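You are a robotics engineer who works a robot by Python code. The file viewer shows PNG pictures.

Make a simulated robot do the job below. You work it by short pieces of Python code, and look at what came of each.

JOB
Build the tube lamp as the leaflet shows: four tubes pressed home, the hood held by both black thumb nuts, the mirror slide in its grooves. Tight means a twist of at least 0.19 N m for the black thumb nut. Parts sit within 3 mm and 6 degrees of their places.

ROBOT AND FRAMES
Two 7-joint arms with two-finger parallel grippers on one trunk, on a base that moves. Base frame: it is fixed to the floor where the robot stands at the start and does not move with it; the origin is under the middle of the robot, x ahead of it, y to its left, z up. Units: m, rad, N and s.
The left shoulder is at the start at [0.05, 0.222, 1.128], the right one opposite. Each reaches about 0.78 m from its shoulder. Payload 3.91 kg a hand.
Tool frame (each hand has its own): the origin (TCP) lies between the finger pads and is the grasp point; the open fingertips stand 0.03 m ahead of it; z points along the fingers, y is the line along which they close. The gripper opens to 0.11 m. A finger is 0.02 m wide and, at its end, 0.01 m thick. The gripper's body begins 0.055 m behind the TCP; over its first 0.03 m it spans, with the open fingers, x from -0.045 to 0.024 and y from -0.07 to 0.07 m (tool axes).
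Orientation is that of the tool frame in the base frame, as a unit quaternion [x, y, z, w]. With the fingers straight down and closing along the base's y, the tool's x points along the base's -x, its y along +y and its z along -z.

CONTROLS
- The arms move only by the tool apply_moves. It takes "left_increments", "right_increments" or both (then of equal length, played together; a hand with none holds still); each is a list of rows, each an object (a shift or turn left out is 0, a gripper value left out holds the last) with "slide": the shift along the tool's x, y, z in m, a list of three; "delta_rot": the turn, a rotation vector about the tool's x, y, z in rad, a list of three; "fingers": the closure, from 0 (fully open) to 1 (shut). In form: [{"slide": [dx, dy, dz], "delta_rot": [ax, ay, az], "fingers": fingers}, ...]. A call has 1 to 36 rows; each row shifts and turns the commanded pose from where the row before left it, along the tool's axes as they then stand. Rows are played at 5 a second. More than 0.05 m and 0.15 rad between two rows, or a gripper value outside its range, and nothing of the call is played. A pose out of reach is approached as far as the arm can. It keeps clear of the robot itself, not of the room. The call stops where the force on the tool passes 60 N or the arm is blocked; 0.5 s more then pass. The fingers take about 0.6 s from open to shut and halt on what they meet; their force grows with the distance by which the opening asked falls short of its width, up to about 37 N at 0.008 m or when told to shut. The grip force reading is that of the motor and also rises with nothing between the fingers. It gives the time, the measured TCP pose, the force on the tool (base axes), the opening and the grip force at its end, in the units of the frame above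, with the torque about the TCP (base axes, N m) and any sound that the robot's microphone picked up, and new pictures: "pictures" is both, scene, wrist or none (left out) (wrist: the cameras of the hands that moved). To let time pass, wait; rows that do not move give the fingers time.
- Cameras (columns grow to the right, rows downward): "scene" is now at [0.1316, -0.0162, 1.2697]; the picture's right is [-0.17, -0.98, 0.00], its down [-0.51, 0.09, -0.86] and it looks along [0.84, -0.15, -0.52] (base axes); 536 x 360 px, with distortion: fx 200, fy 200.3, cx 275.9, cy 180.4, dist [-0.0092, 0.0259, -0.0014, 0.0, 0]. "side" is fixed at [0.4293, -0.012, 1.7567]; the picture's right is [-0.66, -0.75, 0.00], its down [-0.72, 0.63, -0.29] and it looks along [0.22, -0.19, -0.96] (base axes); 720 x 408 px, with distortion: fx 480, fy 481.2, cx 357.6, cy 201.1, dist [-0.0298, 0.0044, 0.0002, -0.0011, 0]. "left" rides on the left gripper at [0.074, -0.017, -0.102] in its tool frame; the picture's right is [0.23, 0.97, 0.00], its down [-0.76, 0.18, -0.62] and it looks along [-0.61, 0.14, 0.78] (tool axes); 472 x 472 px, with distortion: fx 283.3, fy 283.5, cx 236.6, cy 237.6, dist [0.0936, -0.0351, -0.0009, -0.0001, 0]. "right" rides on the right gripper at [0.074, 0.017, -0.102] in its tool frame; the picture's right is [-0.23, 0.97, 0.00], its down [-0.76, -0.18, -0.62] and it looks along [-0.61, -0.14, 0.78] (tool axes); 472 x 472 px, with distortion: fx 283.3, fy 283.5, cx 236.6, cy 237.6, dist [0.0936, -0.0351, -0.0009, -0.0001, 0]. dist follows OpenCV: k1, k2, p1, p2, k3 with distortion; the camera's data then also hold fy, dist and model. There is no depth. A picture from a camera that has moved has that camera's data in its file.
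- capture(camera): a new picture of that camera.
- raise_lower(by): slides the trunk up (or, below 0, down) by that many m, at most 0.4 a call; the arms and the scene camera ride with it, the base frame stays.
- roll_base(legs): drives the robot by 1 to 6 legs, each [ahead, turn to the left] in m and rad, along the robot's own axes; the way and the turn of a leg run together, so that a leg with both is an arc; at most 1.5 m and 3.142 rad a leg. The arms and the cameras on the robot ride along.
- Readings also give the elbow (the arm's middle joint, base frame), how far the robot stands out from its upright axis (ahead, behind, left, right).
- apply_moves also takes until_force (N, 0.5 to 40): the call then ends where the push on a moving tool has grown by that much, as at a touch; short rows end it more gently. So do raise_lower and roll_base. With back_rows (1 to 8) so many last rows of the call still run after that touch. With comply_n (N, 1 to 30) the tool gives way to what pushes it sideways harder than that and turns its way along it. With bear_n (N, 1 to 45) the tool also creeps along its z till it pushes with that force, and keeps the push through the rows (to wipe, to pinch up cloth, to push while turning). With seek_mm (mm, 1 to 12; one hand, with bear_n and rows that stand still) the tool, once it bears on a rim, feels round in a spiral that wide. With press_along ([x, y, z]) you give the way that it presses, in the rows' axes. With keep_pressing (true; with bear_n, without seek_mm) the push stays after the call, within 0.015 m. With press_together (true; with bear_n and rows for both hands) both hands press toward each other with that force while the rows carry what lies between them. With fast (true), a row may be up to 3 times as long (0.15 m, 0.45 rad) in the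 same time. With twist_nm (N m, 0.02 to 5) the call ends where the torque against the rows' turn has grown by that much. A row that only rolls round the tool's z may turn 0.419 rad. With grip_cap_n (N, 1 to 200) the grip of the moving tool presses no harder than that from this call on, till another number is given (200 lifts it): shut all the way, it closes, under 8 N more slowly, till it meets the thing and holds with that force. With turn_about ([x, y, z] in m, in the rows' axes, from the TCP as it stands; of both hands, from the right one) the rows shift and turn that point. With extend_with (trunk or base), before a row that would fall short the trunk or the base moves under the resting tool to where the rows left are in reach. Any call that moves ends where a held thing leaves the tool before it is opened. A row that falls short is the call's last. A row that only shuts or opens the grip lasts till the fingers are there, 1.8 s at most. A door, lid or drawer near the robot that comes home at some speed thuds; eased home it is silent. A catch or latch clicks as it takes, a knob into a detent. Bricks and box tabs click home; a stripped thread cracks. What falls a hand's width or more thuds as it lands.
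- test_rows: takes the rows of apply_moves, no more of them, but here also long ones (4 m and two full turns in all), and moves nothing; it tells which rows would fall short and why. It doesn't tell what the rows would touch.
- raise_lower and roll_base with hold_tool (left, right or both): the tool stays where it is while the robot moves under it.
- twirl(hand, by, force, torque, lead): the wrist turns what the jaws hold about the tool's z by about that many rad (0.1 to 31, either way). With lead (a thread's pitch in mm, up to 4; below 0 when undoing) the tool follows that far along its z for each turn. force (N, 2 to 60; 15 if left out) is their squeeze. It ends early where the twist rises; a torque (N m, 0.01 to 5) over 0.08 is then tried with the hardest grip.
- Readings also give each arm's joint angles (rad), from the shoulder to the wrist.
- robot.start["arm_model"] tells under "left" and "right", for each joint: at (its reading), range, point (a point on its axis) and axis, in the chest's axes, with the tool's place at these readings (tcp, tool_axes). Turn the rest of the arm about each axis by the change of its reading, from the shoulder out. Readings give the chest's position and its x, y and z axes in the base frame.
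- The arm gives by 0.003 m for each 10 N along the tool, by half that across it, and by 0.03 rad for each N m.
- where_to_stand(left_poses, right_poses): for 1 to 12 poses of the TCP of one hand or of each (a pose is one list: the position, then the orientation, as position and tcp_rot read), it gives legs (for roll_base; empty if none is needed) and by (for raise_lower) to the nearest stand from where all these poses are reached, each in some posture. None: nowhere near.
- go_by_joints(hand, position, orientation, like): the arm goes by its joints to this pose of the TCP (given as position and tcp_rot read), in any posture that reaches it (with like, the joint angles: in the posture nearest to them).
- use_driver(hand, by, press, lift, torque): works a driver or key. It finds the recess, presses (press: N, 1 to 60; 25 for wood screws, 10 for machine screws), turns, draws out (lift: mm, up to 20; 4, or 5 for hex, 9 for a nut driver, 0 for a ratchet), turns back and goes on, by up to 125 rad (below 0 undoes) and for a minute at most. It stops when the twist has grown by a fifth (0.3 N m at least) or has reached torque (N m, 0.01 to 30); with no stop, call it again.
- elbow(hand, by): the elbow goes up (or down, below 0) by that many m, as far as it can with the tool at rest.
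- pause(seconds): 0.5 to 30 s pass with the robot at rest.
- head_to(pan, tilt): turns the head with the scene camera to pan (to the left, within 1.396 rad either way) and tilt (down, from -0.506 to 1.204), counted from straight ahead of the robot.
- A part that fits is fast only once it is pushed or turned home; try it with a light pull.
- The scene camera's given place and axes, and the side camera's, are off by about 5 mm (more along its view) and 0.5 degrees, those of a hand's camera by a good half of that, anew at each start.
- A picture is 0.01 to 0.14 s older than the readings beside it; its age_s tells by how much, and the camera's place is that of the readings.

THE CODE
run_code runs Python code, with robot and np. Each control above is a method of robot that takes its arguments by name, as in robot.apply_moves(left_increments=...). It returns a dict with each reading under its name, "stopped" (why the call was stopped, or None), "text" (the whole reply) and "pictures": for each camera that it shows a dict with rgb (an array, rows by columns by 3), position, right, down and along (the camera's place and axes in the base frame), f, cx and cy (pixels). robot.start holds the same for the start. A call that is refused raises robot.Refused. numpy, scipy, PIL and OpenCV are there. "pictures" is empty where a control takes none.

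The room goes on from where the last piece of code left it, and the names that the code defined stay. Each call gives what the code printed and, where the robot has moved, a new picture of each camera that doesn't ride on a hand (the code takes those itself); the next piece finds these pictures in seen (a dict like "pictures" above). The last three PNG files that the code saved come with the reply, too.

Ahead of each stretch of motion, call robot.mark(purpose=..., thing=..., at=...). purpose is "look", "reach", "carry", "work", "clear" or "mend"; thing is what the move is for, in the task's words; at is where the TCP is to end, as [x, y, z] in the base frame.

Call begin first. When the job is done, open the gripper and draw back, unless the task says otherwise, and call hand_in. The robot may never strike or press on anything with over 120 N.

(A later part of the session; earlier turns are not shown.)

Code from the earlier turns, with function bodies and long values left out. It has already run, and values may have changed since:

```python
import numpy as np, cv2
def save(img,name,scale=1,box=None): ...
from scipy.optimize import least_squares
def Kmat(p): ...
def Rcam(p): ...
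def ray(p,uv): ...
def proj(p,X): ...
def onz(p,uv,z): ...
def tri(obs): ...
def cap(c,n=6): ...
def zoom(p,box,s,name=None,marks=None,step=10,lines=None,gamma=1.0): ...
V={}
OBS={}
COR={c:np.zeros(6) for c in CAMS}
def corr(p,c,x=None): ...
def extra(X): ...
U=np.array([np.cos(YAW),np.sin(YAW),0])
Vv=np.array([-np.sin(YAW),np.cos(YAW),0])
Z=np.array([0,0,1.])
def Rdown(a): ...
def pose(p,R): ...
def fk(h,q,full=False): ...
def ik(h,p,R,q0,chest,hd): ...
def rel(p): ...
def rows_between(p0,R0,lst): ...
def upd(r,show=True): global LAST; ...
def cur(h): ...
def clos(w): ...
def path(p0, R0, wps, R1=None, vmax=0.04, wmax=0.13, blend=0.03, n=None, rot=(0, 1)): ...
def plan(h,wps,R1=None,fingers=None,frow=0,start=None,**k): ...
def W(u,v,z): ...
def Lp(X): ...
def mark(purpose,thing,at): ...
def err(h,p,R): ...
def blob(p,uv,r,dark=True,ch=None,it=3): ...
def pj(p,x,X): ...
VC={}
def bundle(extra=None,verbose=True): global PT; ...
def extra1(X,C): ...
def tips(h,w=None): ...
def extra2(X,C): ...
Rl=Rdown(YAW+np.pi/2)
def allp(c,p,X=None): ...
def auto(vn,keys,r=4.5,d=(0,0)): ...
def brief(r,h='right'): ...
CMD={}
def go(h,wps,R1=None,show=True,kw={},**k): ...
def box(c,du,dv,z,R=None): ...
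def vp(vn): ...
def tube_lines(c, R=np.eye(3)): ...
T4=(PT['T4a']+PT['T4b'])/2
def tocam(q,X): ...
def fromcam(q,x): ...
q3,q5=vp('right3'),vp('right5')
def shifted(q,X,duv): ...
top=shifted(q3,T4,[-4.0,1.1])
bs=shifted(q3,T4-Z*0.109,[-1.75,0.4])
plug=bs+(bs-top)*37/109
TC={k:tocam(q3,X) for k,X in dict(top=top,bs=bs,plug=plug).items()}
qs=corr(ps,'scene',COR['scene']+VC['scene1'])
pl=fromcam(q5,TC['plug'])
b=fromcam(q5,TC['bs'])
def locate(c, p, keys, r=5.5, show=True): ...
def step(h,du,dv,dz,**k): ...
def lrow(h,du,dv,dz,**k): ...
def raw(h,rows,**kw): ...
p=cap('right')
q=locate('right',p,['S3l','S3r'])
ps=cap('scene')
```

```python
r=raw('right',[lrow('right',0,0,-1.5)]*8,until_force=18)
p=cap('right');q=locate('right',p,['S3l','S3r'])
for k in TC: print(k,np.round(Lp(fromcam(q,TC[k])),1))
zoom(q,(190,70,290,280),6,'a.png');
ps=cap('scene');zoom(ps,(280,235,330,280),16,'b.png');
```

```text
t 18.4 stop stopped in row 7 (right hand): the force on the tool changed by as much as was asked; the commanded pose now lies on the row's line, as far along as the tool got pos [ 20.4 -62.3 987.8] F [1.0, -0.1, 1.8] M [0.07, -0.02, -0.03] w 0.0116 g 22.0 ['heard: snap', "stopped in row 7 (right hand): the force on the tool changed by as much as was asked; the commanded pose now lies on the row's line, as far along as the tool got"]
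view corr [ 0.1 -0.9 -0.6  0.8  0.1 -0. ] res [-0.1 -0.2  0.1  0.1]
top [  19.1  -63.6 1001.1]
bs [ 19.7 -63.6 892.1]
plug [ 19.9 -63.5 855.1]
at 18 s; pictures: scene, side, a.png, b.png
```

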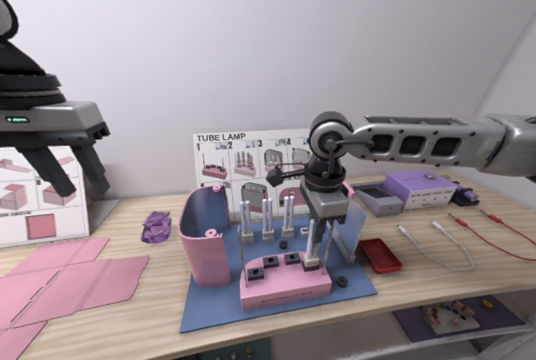

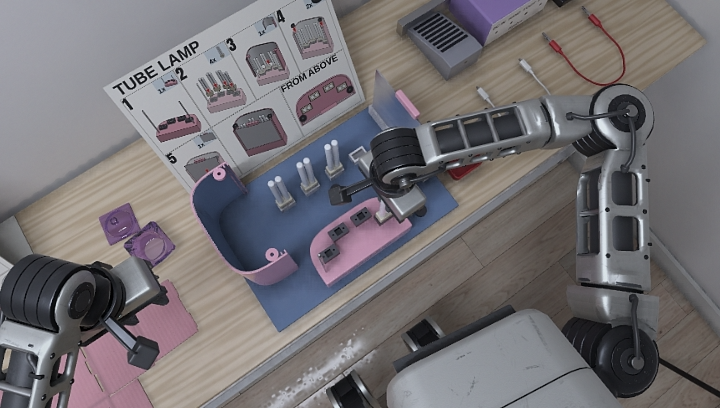

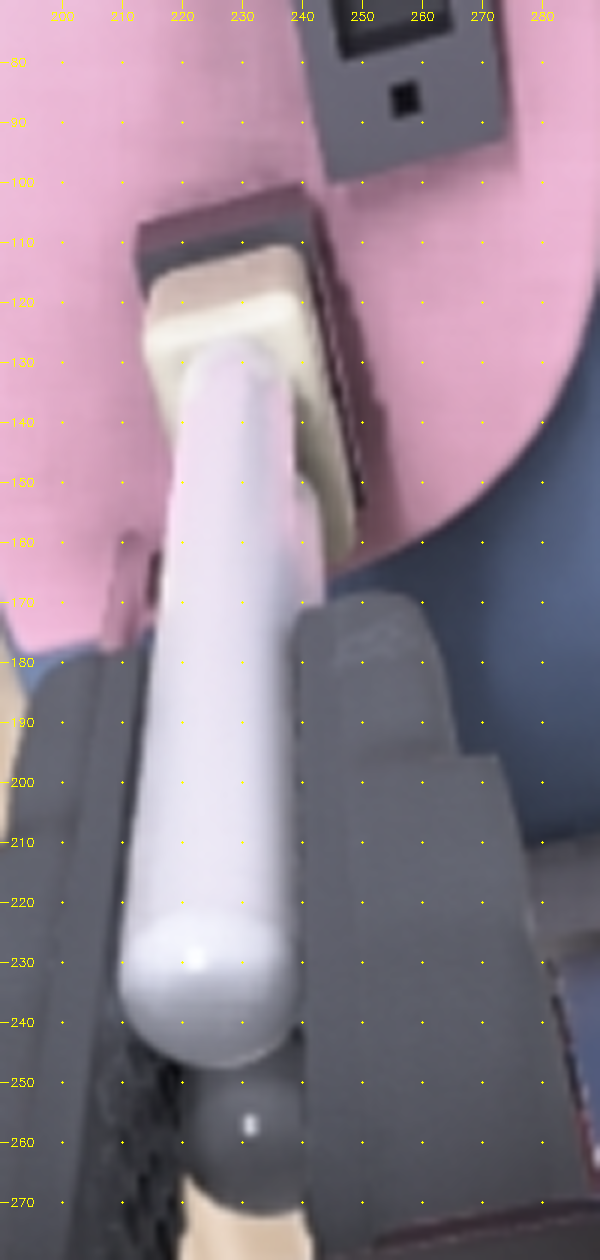

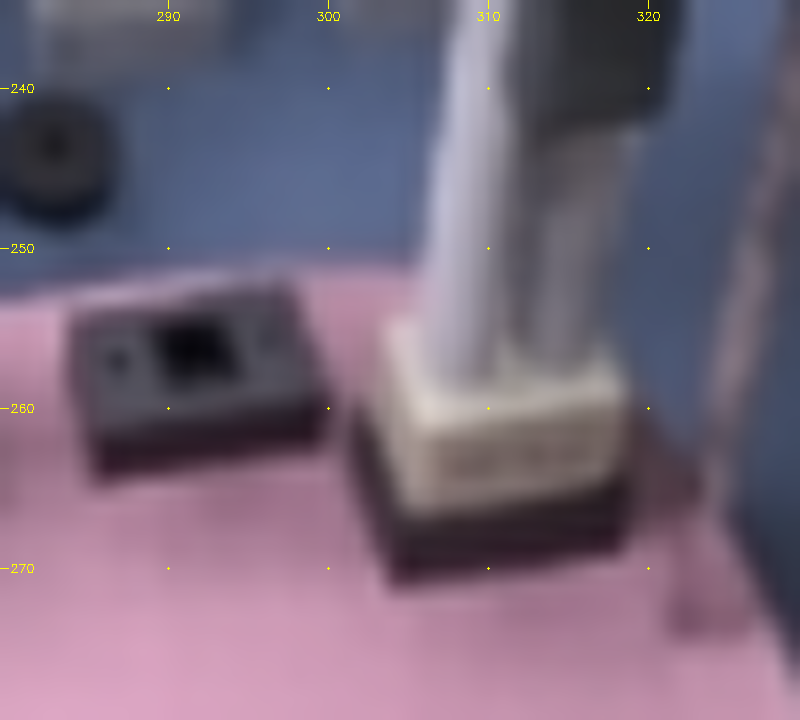

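```python
r=raw('right',[lrow('right',0,0,0.8)]*5,until_force=4)
p=cap('right');q=locate('right',p,['S3l','S3r'])
for k in TC: print(k,np.round(Lp(fromcam(q,TC[k])),1))
zoom(q,(190,70,290,280),6,'a.png');
```

```text
t 19.8 stop stopped in row 5 (right hand): the force on the tool changed by as much as was asked; the commanded pose now lies on the row's line, as far along as the tool got pos [ 20.  -62.2 987.8] F [-2.7, -4.3, 0.2] M [0.22, -0.05, -0.06] w 0.0116 g 22.2 ["stopped in row 5 (right hand): the force on the tool changed by as much as was asked; the commanded pose now lies on the row's line, as far along as the tool got"]
view corr [-0.1  0.4  0.2 -0.3 -0.  -0. ] res [-0.1  0.   0.1  0. ]
top [  19.   -63.1 1002.2]
bs [ 19.5 -63.3 893.2]
plug [ 19.7 -63.3 856.2]
at 20 s; pictures: scene, side, a.png
```

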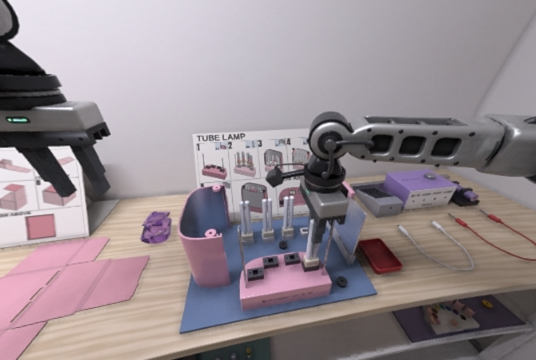

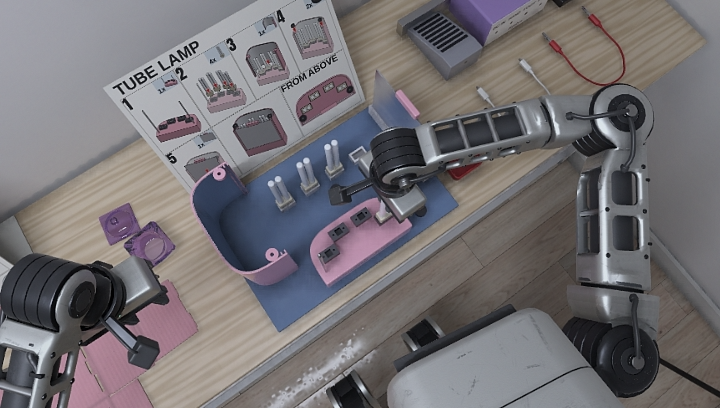

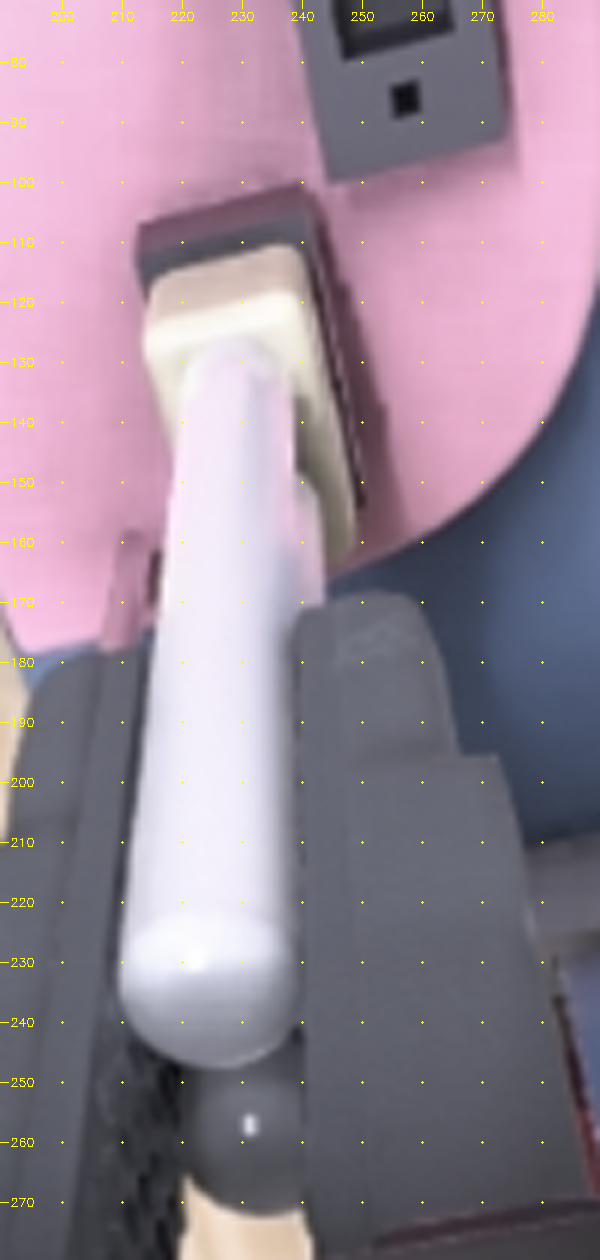

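```python
REFIMG=V['right5'][1]['rgb'].copy();PREIMG=V['right3'][1]['rgb'].copy()
def match(ref,img,box,m=14):
    x0,y0,x1,y1=box;s=6
    def E(im):
        g=cv2.resize(im.astype(np.float32),None,fx=s,fy=s,interpolation=cv2.INTER_CUBIC);g=cv2.GaussianBlur(g,(0,0),3)
        return np.sqrt(np.sqrt((cv2.Sobel(g,-1,1,0)**2+cv2.Sobel(g,-1,0,1)**2).sum(2)))
    c=cv2.matchTemplate(E(img[y0-m:y1+m,x0-m:x1+m]),E(ref[y0:y1,x0:x1]),cv2.TM_CCOEFF_NORMED)
    _,mx,_,loc=cv2.minMaxLoc(c);return np.array(loc)/s-m,round(mx,2)
def next_tube(i):
    T=(PT['T%da'%i]+PT['T%db'%i])/2;tgt=T*[1,1,0]+Z*0.940+U*0.001
    p0=cur('right')[0]
    mark('clear','tube',p0)
    r=raw('right',[dict(fingers=clos(0.036))])
    p0=CMD['right'][0]
    mark('reach','tube',tgt)
    r=go('right',[p0*[1,1,0]+Z*1.072,tgt*[1,1,0]+Z*1.06,tgt],Rl,vmax=0.036,blend=[0.025,0.055])
    p=cap('right');V['rightT%d'%i]=('right',p)
    print('top',match(PREIMG,p['rgb'],(210,215,254,274),8),'base',match(PREIMG,p['rgb'],(212,108,254,166)))
    zoom(p,(0,0,472,330),3,'a.png',allp('right',p),step=20)
next_tube(3)
```

```text
t 20.4 stop None pos [ 19.6 -61.3 985.6] F [-0.4, -0.2, 0.3] M [-0.02, 0.01, 0.02] w 0.0355 g 0.1 []
t 22.9 stop None pos [164.3 -45.3 939.3] F [-0.3, 0.6, -0.2] M [-0.04, 0.01, 0.01] w 0.0355 g 0.0 []
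right lamp [164.3 -45.3 939.3] err mm [-1.06 -1.13 -0.7 ] mrad [-1.5 -1.3 -0.8]
top (array([-1.16666667, -0.66666667]), 0.73) base (array([-0.83333333, -1.83333333]), 0.92)
at 23 s; pictures: scene, side, a.png
```

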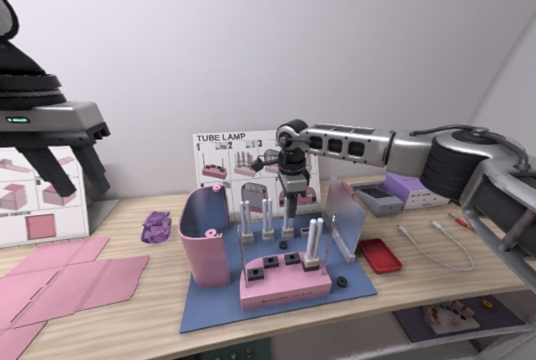

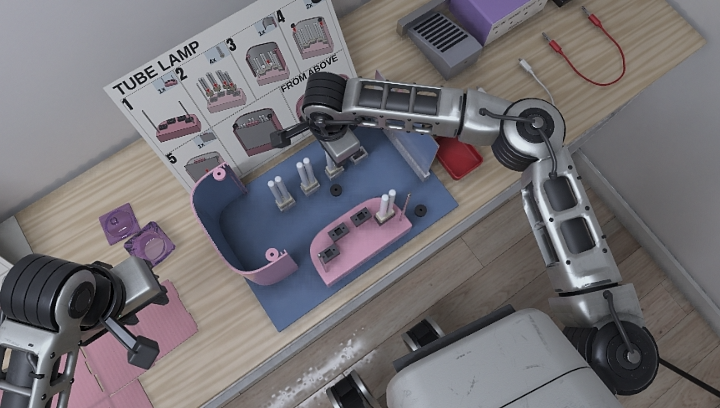

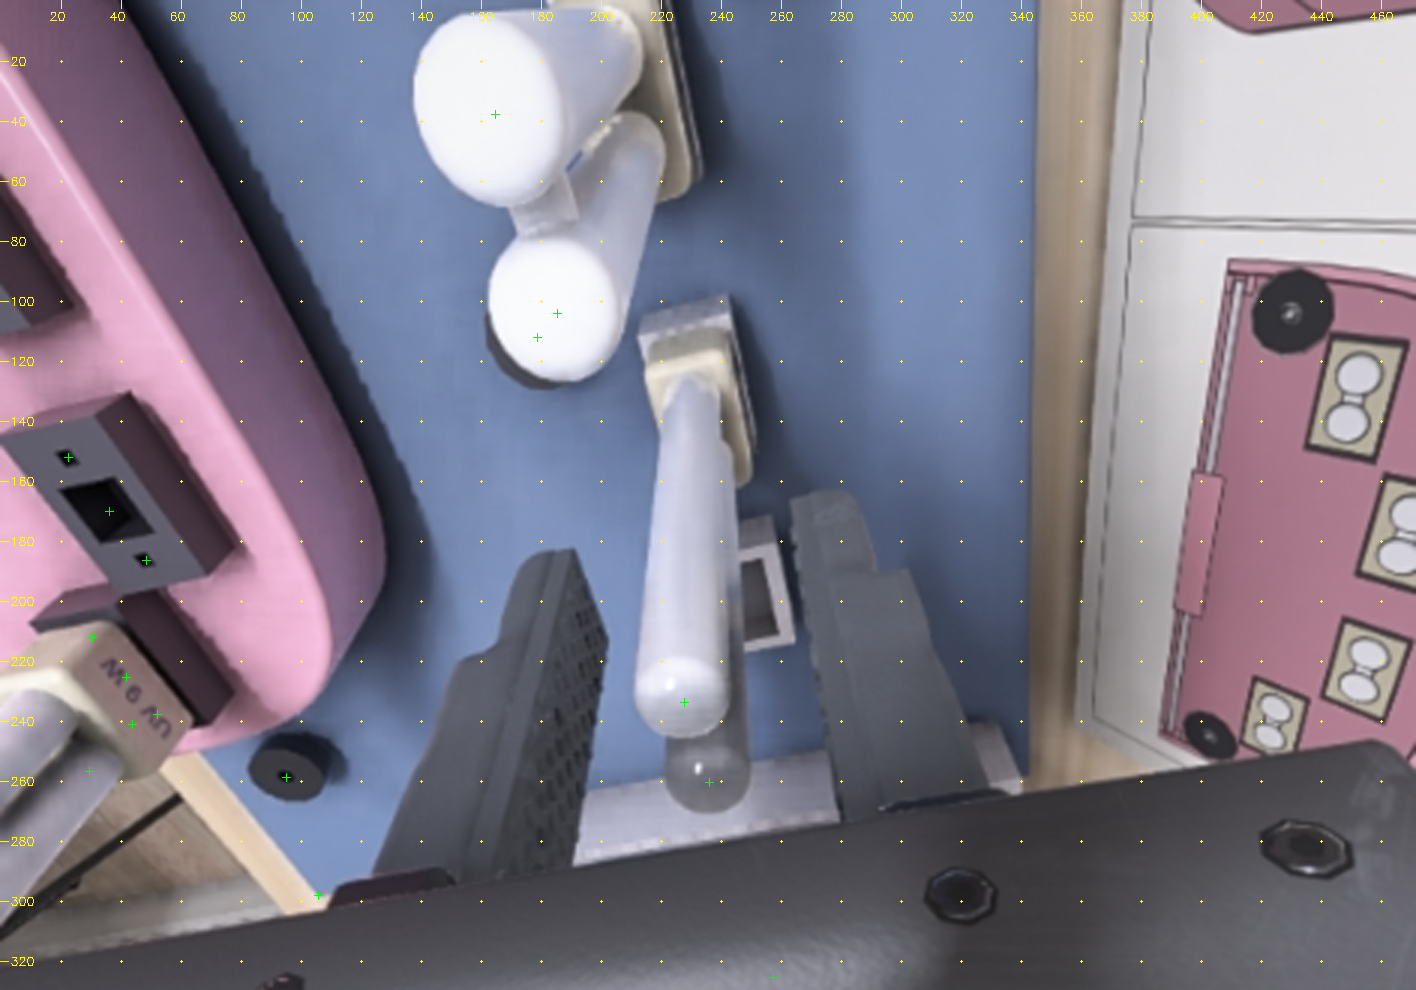

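```python
def inhand(p):
    dt,st=match(REFIMG,p['rgb'],(212,218,238,274),8);db,sb=match(REFIMG,p['rgb'],(212,114,250,165),8)
    # solve for a shift of the tube (camera axes) that explains both picture shifts
    q=q5;A=[];b=[]
    for k,d in (('top',dt),('bs',db)):
        X=fromcam(q,TC[k]);J=np.stack([(proj(q,X+e*1e-4)[0]-proj(q,X)[0])/1e-4 for e in (U,Vv,Z)],1);A+=list(J/0.4);b+=list(d/0.4)
    A.append([0,0,1/0.0008]);b.append(0)
    x=np.linalg.lstsq(np.array(A),np.array(b),rcond=None)[0]
    X=fromcam(q,TC['bs']);B=onz(q,proj(q,X)[0]+db,X[2]+x[2])
    print('in hand: top',dt.round(1),st,'base',db.round(1),sb,'shift',np.round(x*1000,2),'base',np.round(Lp(B)-Lp(X),2))
    return tocam(q,fromcam(q,TC['plug'])+B-X-U*0.0005)
def aim(i,keys):
    p=cap('right');q=locate('right',p,keys);pl=fromcam(q,inhand(p));d=Lp(PT['S%d'%i])-Lp(pl);print('to socket',np.round(d,2))
    zoom(q,(160,0,320,280),4,'a.png',[proj(q,PT[k])[0] for k in keys]);return d
def carry_tube(i,keys):
    r=raw('right',[dict(fingers=1)],grip_cap_n=25)
    assert 0.009<r['right_width']<0.014
    p0=CMD['right'][0];tgt=PT['S%d'%i]*[1,1,0]+Z*1.007+U*0.001+Vv*0.0005
    mark('carry','tube',tgt)
    r=go('right',[p0*[1,1,0]+Z*1.036,tgt*[1,1,0]+Z*1.036,tgt],Rl,vmax=0.028,blend=[0.06,0.025])
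    return aim(i,keys)
d=carry_tube(3,['S2l','S2r','S3l'])
```

```text
t 24.3 stop None pos [163.9 -45.4 939.1] F [-0.7, -0.3, -0.4] M [0.01, 0.01, 0.01] w 0.0117 g 22.5 []
t 26.7 stop None pos [  43.4  -26.6 1006.3] F [0.0, -0.1, -0.1] M [-0.02, -0.04, 0.0] w 0.0116 g 21.7 []
right lamp [  43.4  -26.6 1006.3] err mm [-0.82 -1.52 -0.7 ] mrad [-1.5 -1.3  0.6]
view corr [ 0.3  0.2 -0.6  0.1  0.3  0.1] res [-0.1 -0.2 -0.  -0.2  0.3  0.9]
in hand: top [-0.5  0.2] 0.88 base [-0.5 -2. ] 0.84 shift [0.18 1.59 1.67] base [0.15 2.01 1.67]
to socket [-0.25 -1.51 -6.4 ]
at 27 s; pictures: scene, side, a.png
```

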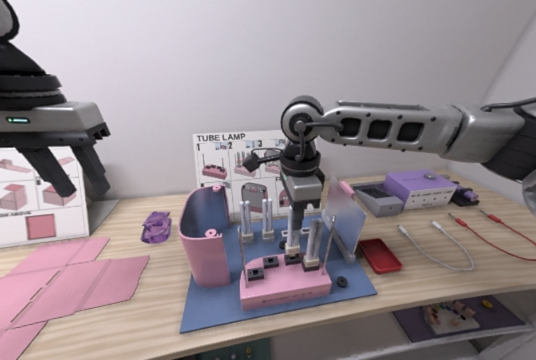

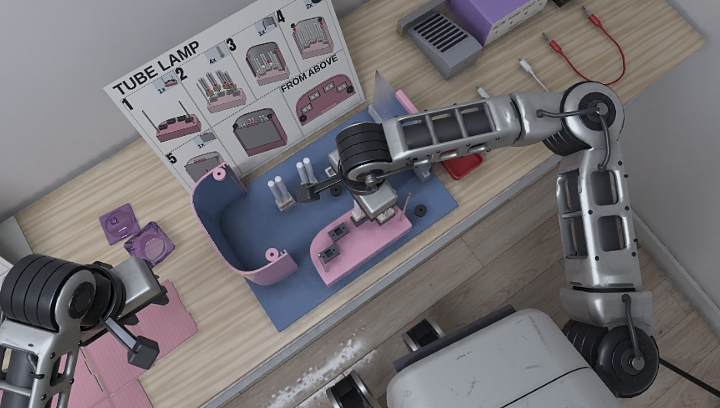

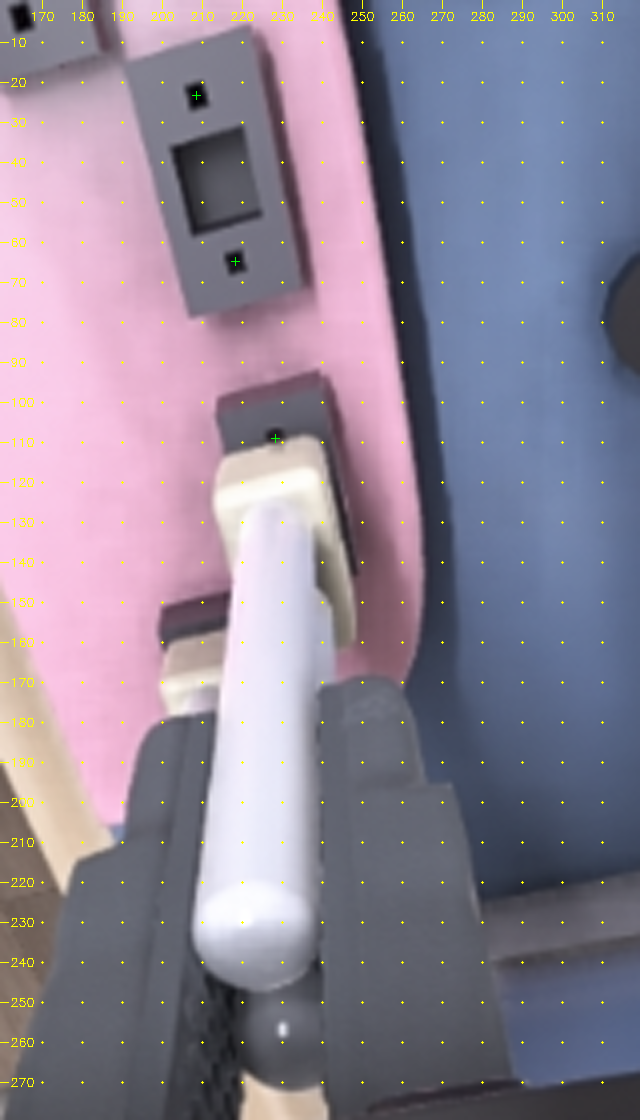

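```python
def seat_tube(i,du,dv,dz):
    mark('work','tube',PT['S%d'%i]*[1,1,0]+Z*0.986)
    n=6;r=raw('right',[lrow('right',du,dv,-1.5)]+[lrow('right',0,0,(dz-15+1.5)/n)]*n,until_force=5)
    if r['right_position'][2]>0.9915: print('not in');return False
    r=raw('right',[lrow('right',0,0,-2)]*8,until_force=18)
    if 'snap' not in r['text']: print('no snap');return False
    r=raw('right',[lrow('right',0,0,1.0)]*6,until_force=4.5)
    return bool(r['stopped'])
ok=seat_tube(3,-0.2,-1.1,-6.0);print(ok)
p=cap('right');zoom(p,(160,0,320,280),4,'a.png');
```

```text
t 28.5 stop None pos [ 44.8 -26.4 987.6] F [-2.1, 0.1, 0.2] M [0.03, 0.24, 0.04] w 0.0116 g 22.0 []
t 30.5 stop stopped in row 7 (right hand): the force on the tool changed by as much as was asked; the commanded pose now lies on the row's line, as far along as the tool got pos [ 44.6 -25.3 984.3] F [-2.4, 0.4, 0.6] M [0.03, 0.06, -0.01] w 0.0116 g 22.4 ['heard: snap', "stopped in row 7 (right hand): the force on the tool changed by as much as was asked; the commanded pose now lies on the row's line, as far along as the tool got"]
t 31.7 stop stopped in row 4 (right hand): the force on the tool changed by as much as was asked; the commanded pose now lies on the row's line, as far along as the tool got pos [ 44.4 -25.2 984.3] F [-0.8, -0.5, -0.6] M [-0.02, 0.04, -0.02] w 0.0116 g 21.9 ["stopped in row 4 (right hand): the force on the tool changed by as much as was asked; the commanded pose now lies on the row's line, as far along as the tool got"]
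True
at 32 s; pictures: scene, side, a.png
```

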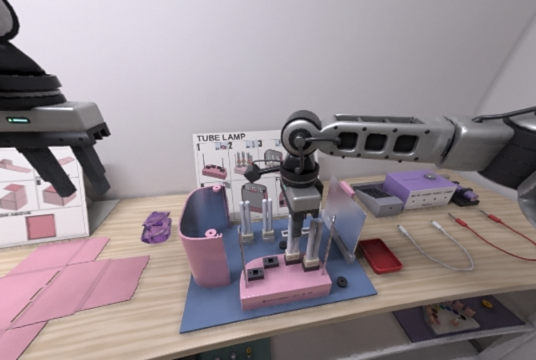

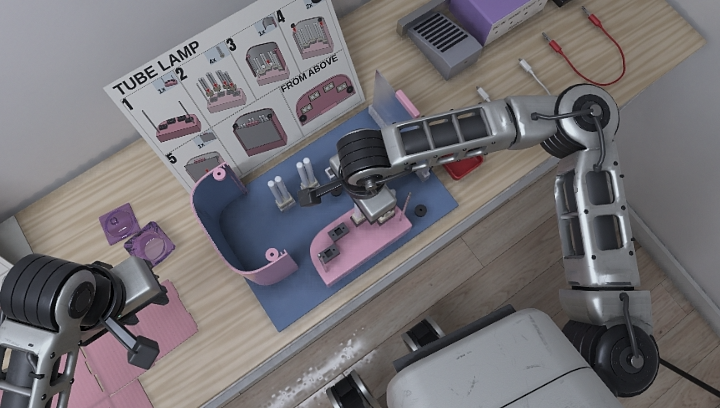

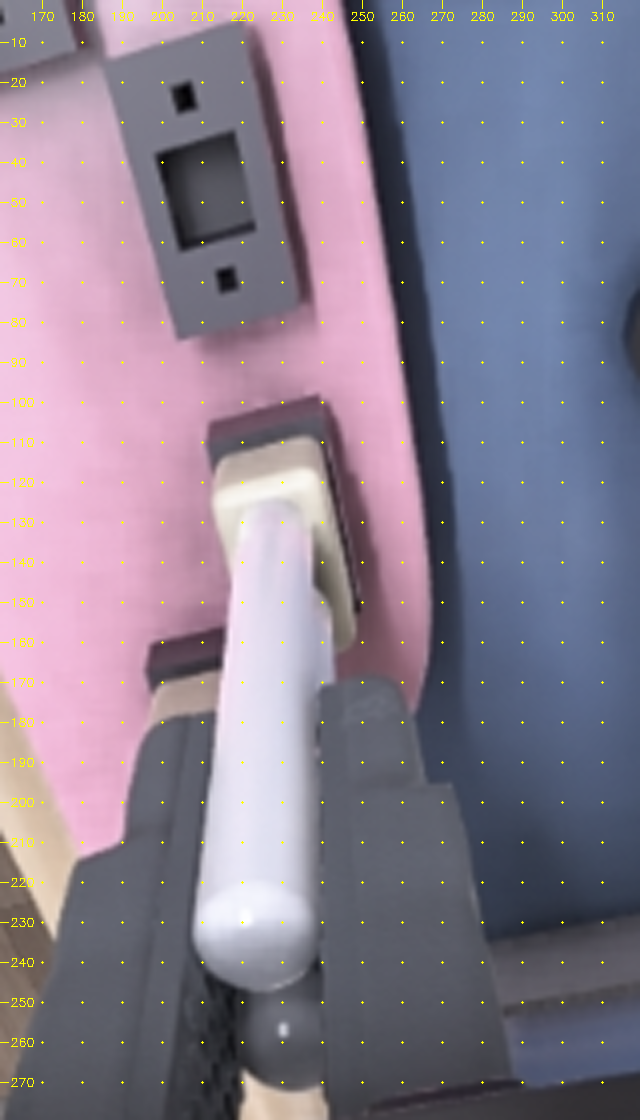

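```python
next_tube(2)
dt,_=match(PREIMG,V['rightT2'][1]['rgb'],(212,108,254,166))
if np.abs(dt).max()<3.5:
    zoom(V['rightT2'][1],(0,0,472,330),2,'b.png',step=20)
    d=carry_tube(2,['S1l','S1r'])
```

```text
t 32.0 stop None pos [ 44.5 -25.1 984.5] F [0.5, 1.0, -0.1] M [0.03, 0.0, 0.01] w 0.0354 g 0.1 []
t 34.6 stop None pos [163.4  16.7 938.8] F [0.2, 0.3, -0.2] M [0.0, 0.0, 0.03] w 0.0354 g 0.0 []
right lamp [163.4  16.7 938.8] err mm [-1.71  1.18 -1.2 ] mrad [-1.5 -1.3  2.1]
top (array([1.        , 4.33333333]), 0.68) base (array([0.16666667, 1.16666667]), 0.91)
t 35.9 stop None pos [163.6  16.5 938.7] F [0.3, -0.1, -0.6] M [-0.02, -0.03, 0.0] w 0.0115 g 22.0 []
t 38.3 stop None pos [  46.5   25.7 1007.6] F [-0.6, 0.3, -1.4] M [0.01, 0.03, 0.01] w 0.0114 g 22.0 []
right lamp [  46.5   25.7 1007.6] err mm [ 2.2  -1.58  0.6 ] mrad [-3.  -2.7  0.6]
view corr [ 0.1 -0.1 -0.   0.1  0.1  0. ] res [-0.1 -0.   0.1 -0. ]
in hand: top [0.2 4. ] 0.83 base [0.2 1. ] 0.83 shift [-0.01 -0.48  1.62] base [ 0.11 -0.1   1.62]
to socket [-2.41  1.14 -8.06]
at 38 s; pictures: scene, side, b.png, a.png
```

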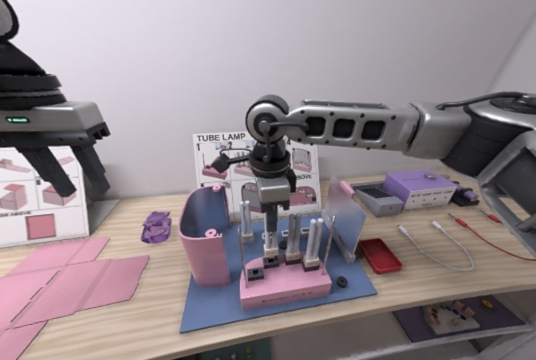

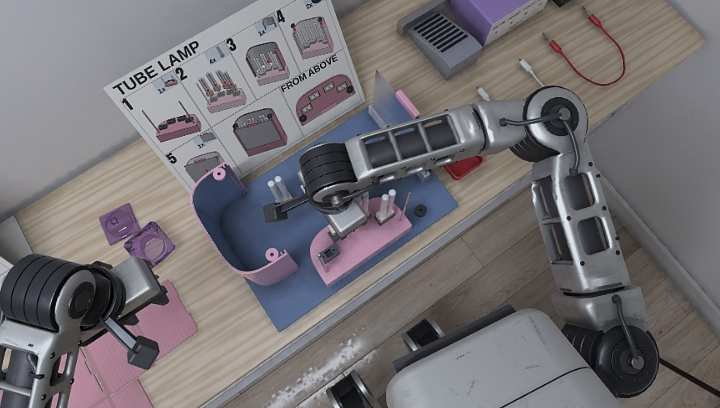

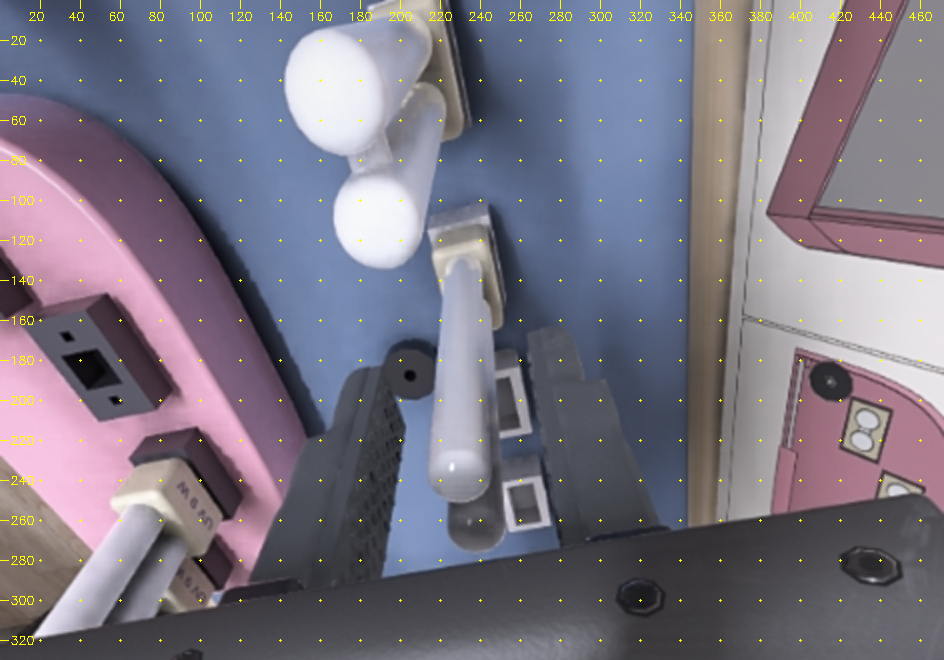

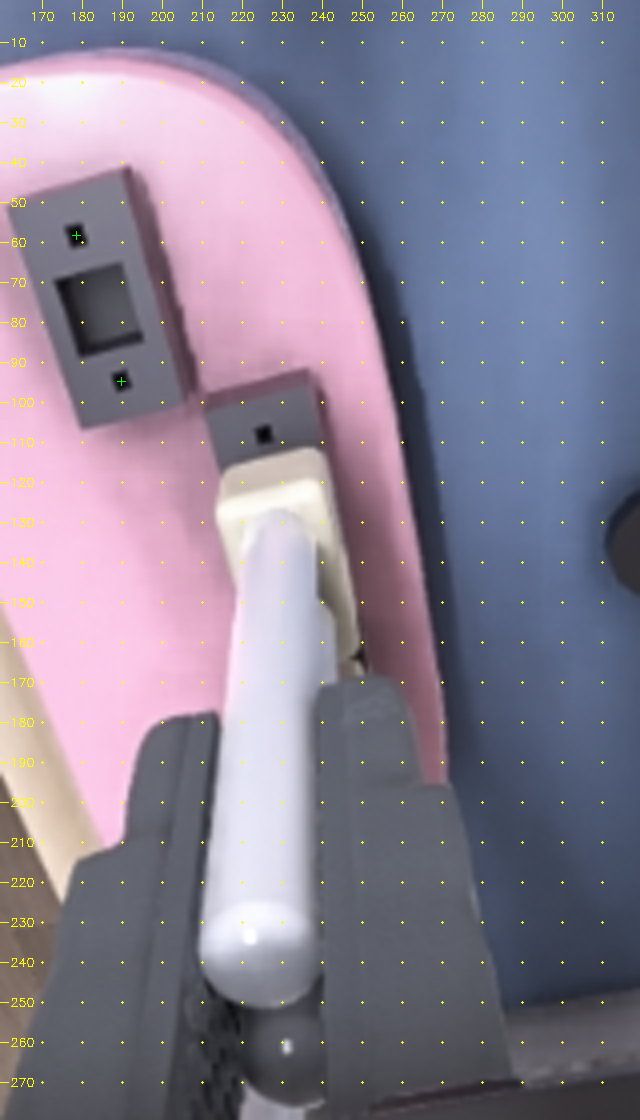

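```python
r=step('right',-2.2,1.0,-4,n=2)
d=aim(2,['S1l','S1r'])
if np.abs(d[:2]).max()<1.3:
    ok=seat_tube(2,d[0]*0.8,d[1]*0.8,d[2]);print(ok)
    p=cap('right');zoom(p,(160,0,320,280),4,'b.png');
```

```text
t 39.0 stop None pos [  43.1   27.8 1005.3] F [0.7, -0.4, 0.1] M [-0.01, 0.03, -0.02] w 0.0114 g 22.4 []
right lamp [  43.1   27.8 1005.3] err mm [ 1.18 -0.31  2.3 ] mrad [-3.  -2.7  3.4]
view corr [-0.1  1.2  0.5 -1.   0.  -0.2] res [-0.1  0.1  0.1  0. ]
in hand: top [0.2 4. ] 0.84 base [0.2 1. ] 0.84 shift [-0.01 -0.48  1.62] base [ 0.11 -0.1   1.62]
to socket [ 0.11 -0.08 -5.29]
t 40.8 stop None pos [ 44.3  25.7 986. ] F [0.3, 1.0, 0.5] M [0.03, 0.06, 0.0] w 0.0114 g 22.2 []
t 42.6 stop stopped in row 6 (right hand): the force on the tool changed by as much as was asked; the commanded pose now lies on the row's line, as far along as the tool got pos [ 44.4  27.4 983.6] F [0.0, -1.0, 0.7] M [-0.02, 0.03, 0.01] w 0.0114 g 22.0 ['heard: snap', "stopped in row 6 (right hand): the force on the tool changed by as much as was asked; the commanded pose now lies on the row's line, as far along as the tool got"]
t 43.9 stop stopped in row 4 (right hand): the force on the tool changed by as much as was asked; the commanded pose now lies on the row's line, as far along as the tool got pos [ 44.4  27.2 983.6] F [1.4, 3.4, -0.7] M [-0.01, 0.07, -0.02] w 0.0114 g 21.5 ["stopped in row 4 (right hand): the force on the tool changed by as much as was asked; the commanded pose now lies on the row's line, as far along as the tool got"]
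True
at 44 s; pictures: scene, side, a.png, b.png
```

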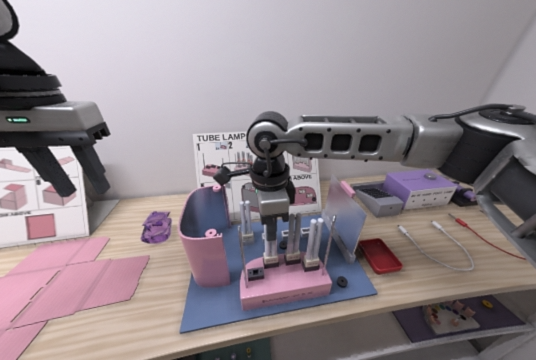

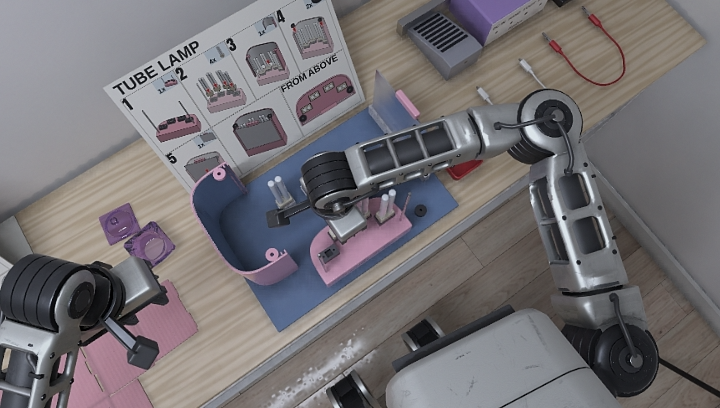

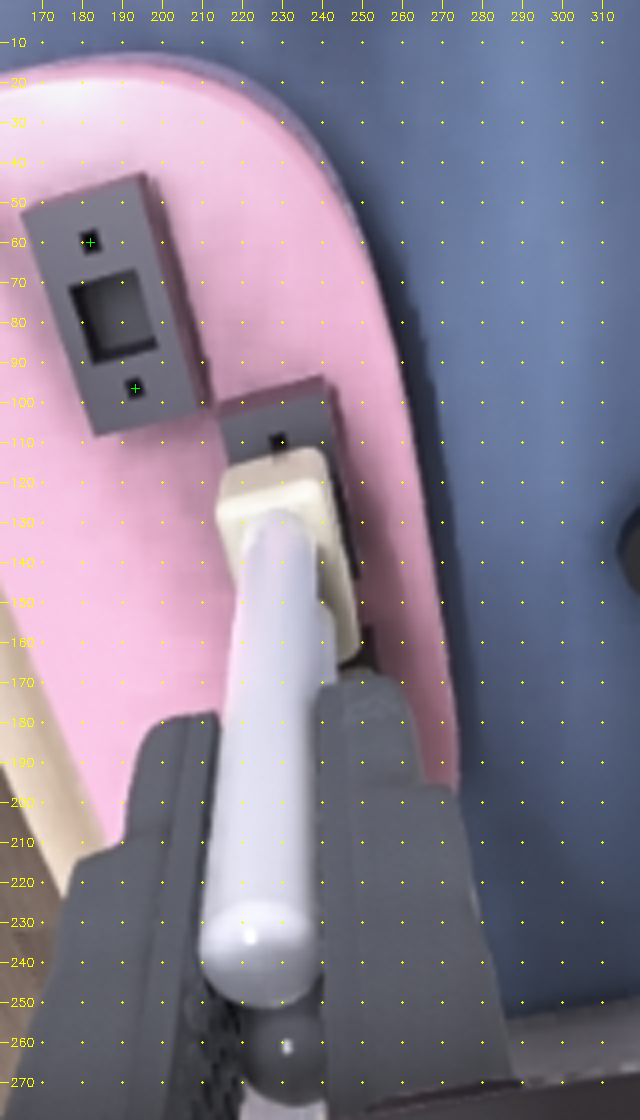

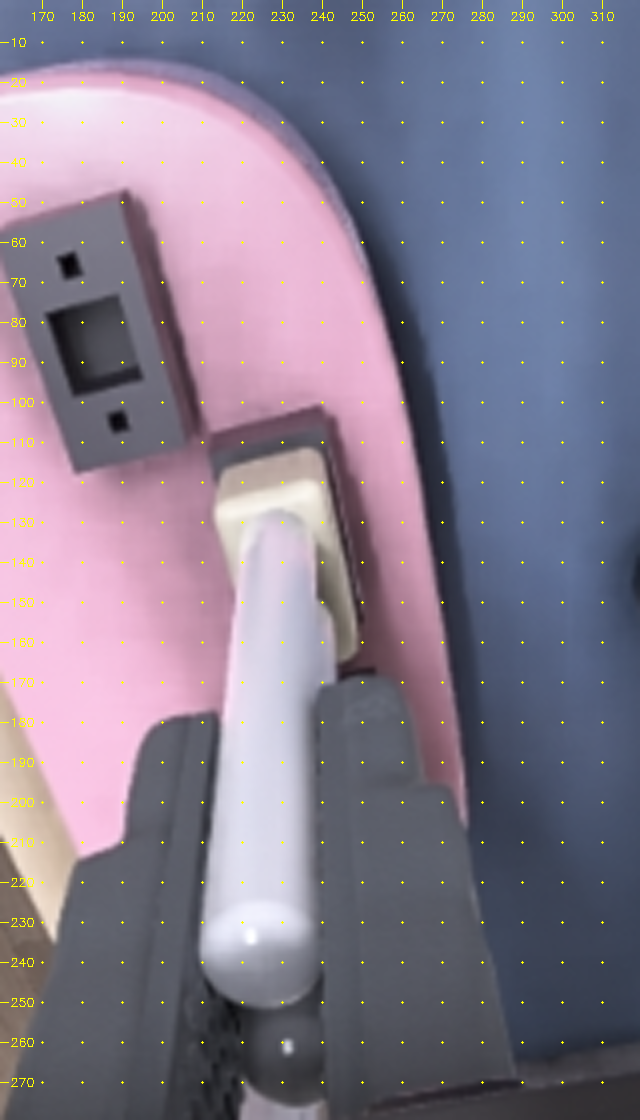

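```python
next_tube(1)
dt,_=match(PREIMG,V['rightT1'][1]['rgb'],(212,108,254,166))
if np.abs(dt).max()<3.5:
    zoom(V['rightT1'][1],(0,0,472,330),2,'b.png',step=20)
    d=carry_tube(1,['S1l'])
    p=cap('right');V['rightS1']=('right',p);zoom(p,(0,0,472,330),3,'c.png',allp('right',p),step=20)
```

```text
t 44.4 stop None pos [ 44.2  25.4 984.1] F [-0.6, 0.4, 0.7] M [0.02, -0.02, 0.0] w 0.0355 g 0.1 []
t 47.0 stop None pos [165.5  75.9 941.7] F [0.8, -0.7, 0.3] M [0.0, 0.02, 0.01] w 0.0355 g 0.1 []
right lamp [165.5  75.9 941.7] err mm [0.36 0.24 1.7 ] mrad [-1.5 -1.3  0.6]
top (array([-2.5       , -0.83333333]), 0.56) base (array([-2.        ,  0.33333333]), 0.86)
t 48.3 stop None pos [165.3  76.8 943.6] F [-0.4, -0.4, 0.1] M [-0.01, 0.0, -0.01] w 0.0117 g 22.2 []
t 50.9 stop None pos [  17.2   63.3 1003.3] F [-0.4, -1.0, -0.7] M [0.03, 0.03, -0.01] w 0.0116 g 21.6 []
right lamp [  17.2   63.3 1003.3] err mm [-3.21 -1.25 -3.7 ] mrad [-1.5 -1.3  0.6]
view corr [-1.  -0.3 -0.1  0.3 -0.7 -0.3] res [-0.1 -0. ]
in hand: top [ 0.5 -2.7] 0.84 base [ 0.  -0.5] 0.84 shift [ 0.17  0.14 -1.22] base [-0.04 -0.11 -1.22]
to socket [2.61 1.73 0.81]
at 51 s; pictures: scene, side, b.png, a.png, c.png
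```

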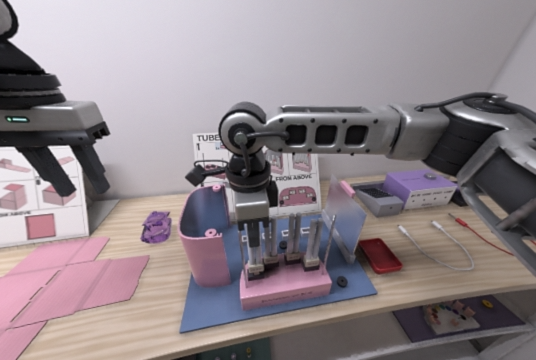

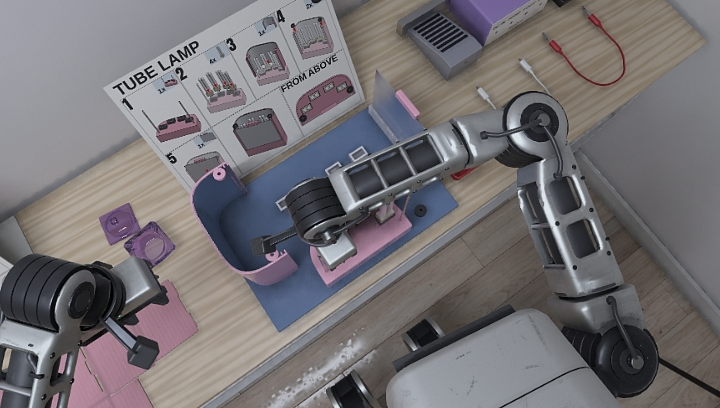

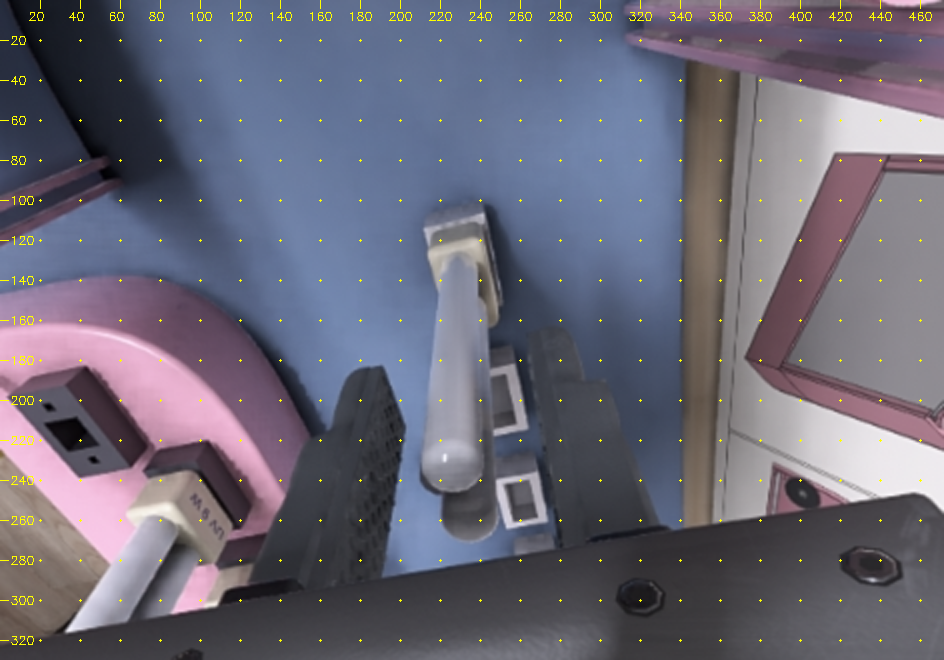

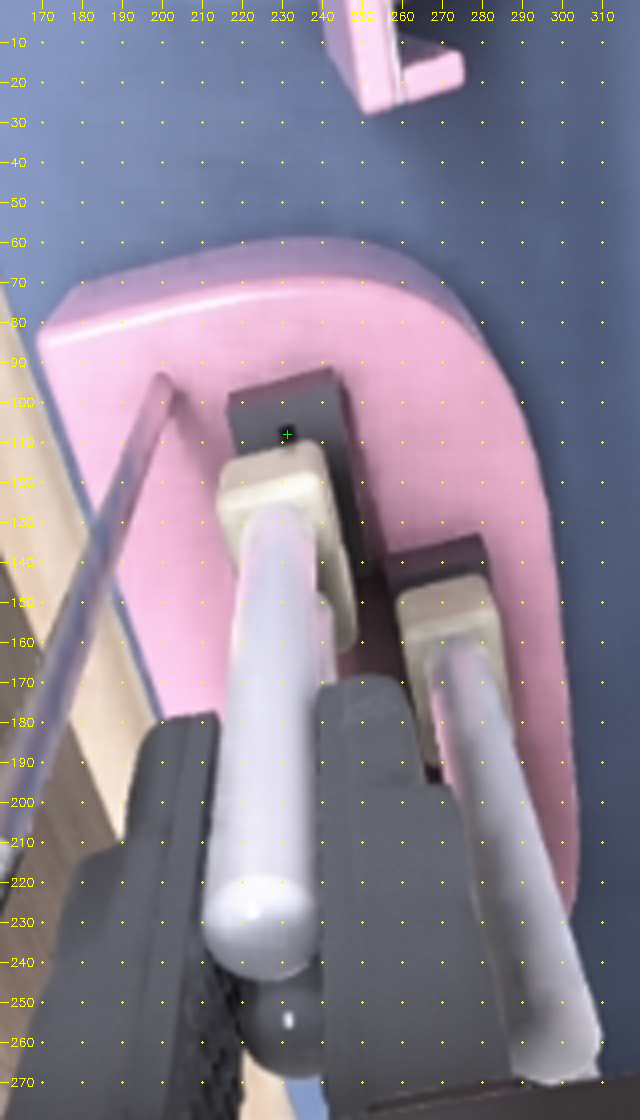

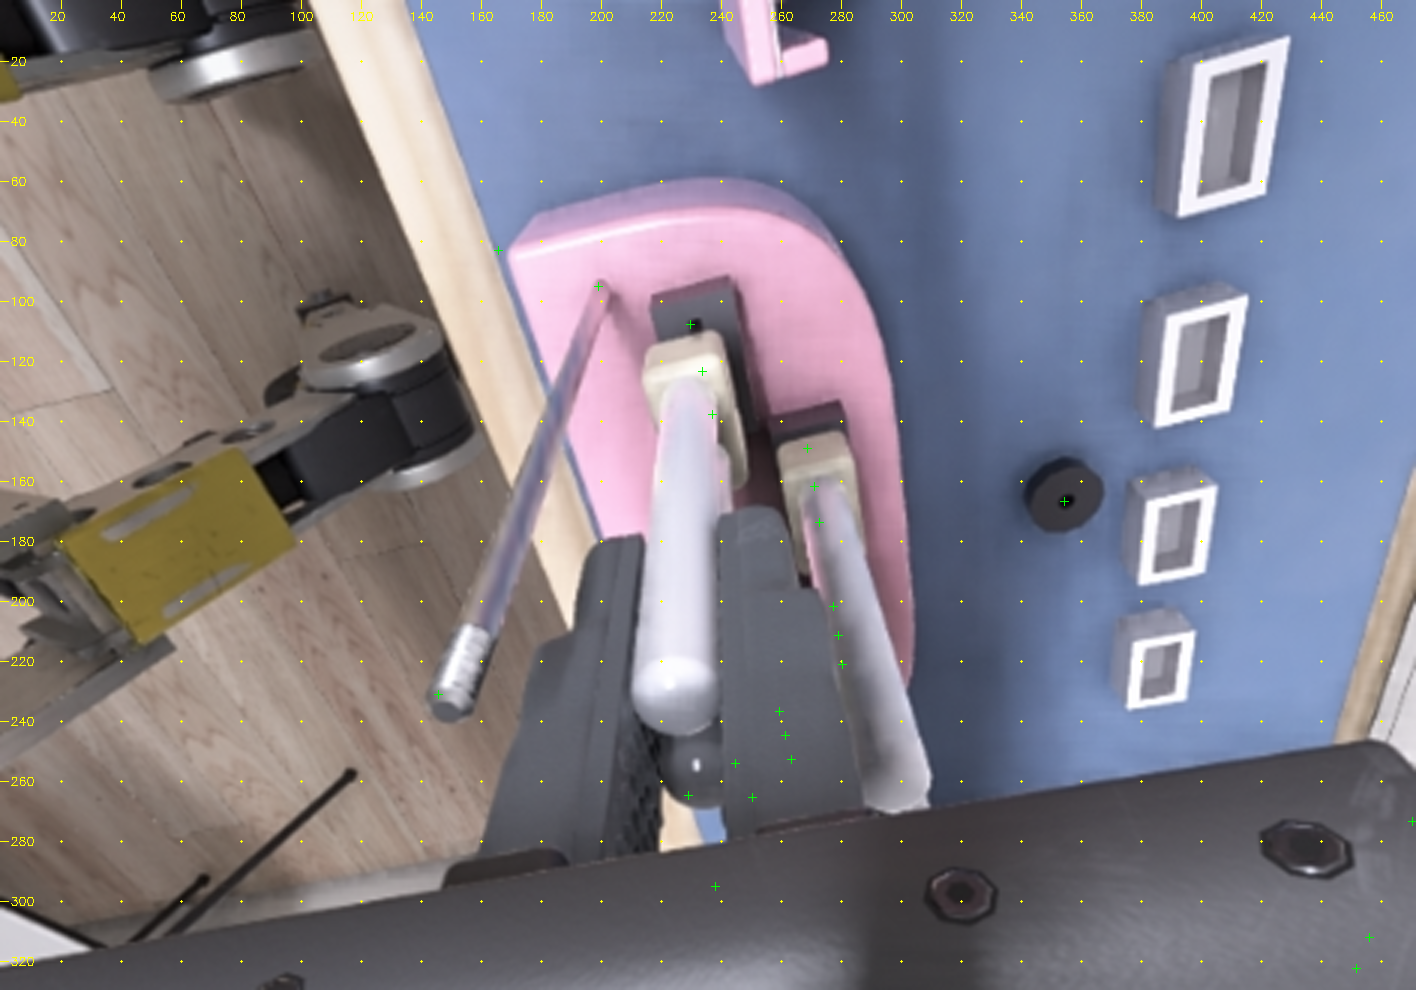

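```python
OBS['rightS1']=dict(RLt=(149,234.5));auto('rightS1',['NB'],5.5,(1,0))
r=step('right',2.4,1.5,0.5,n=1)
d=aim(1,['S1l','NB'])
if np.abs(d[:2]).max()<1.3:
    ok=seat_tube(1,d[0]*0.7,d[1]*0.7,d[2]);print(ok)
    p=cap('right');zoom(p,(160,0,320,280),4,'b.png');
```

```text
t 51.6 stop None pos [  20.4   65.7 1003.9] F [0.0, 0.2, -0.5] M [0.02, 0.02, 0.01] w 0.0116 g 22.4 []
right lamp [  20.4   65.7 1003.9] err mm [-2.26 -0.49 -3.6 ] mrad [-1.5 -1.3  0.6]
view corr [-0.7  0.1  0.3  0.2 -0.4 -0.9] res [-0.1  0.3 -0.  -0.4]
in hand: top [ 0.5 -2.7] 0.84 base [ 0.  -0.3] 0.82 shift [ 0.13  0.02 -1.35] base [-0.08 -0.27 -1.35]
to socket [-0.44  0.49 -0.01]
t 53.3 stop None pos [ 20.9  66.  989.8] F [-1.7, -0.2, 1.7] M [-0.11, 0.11, -0.02] w 0.0116 g 22.2 []
t 55.0 stop stopped in row 6 (right hand): the force on the tool changed by as much as was asked; the commanded pose now lies on the row's line, as far along as the tool got pos [ 21.9  65.  988.5] F [-4.3, -2.9, 0.6] M [0.03, 0.03, -0.03] w 0.0116 g 22.0 ['heard: snap', "stopped in row 6 (right hand): the force on the tool changed by as much as was asked; the commanded pose now lies on the row's line, as far along as the tool got"]
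t 56.4 stop stopped in row 4 (right hand): the force on the tool changed by as much as was asked; the commanded pose now lies on the row's line, as far along as the tool got pos [ 21.9  65.3 988.5] F [-2.7, -3.3, -0.1] M [-0.01, 0.02, -0.1] w 0.0116 g 21.7 ["stopped in row 4 (right hand): the force on the tool changed by as much as was asked; the commanded pose now lies on the row's line, as far along as the tool got"]
True
at 56 s; pictures: scene, side, a.png, b.png
```

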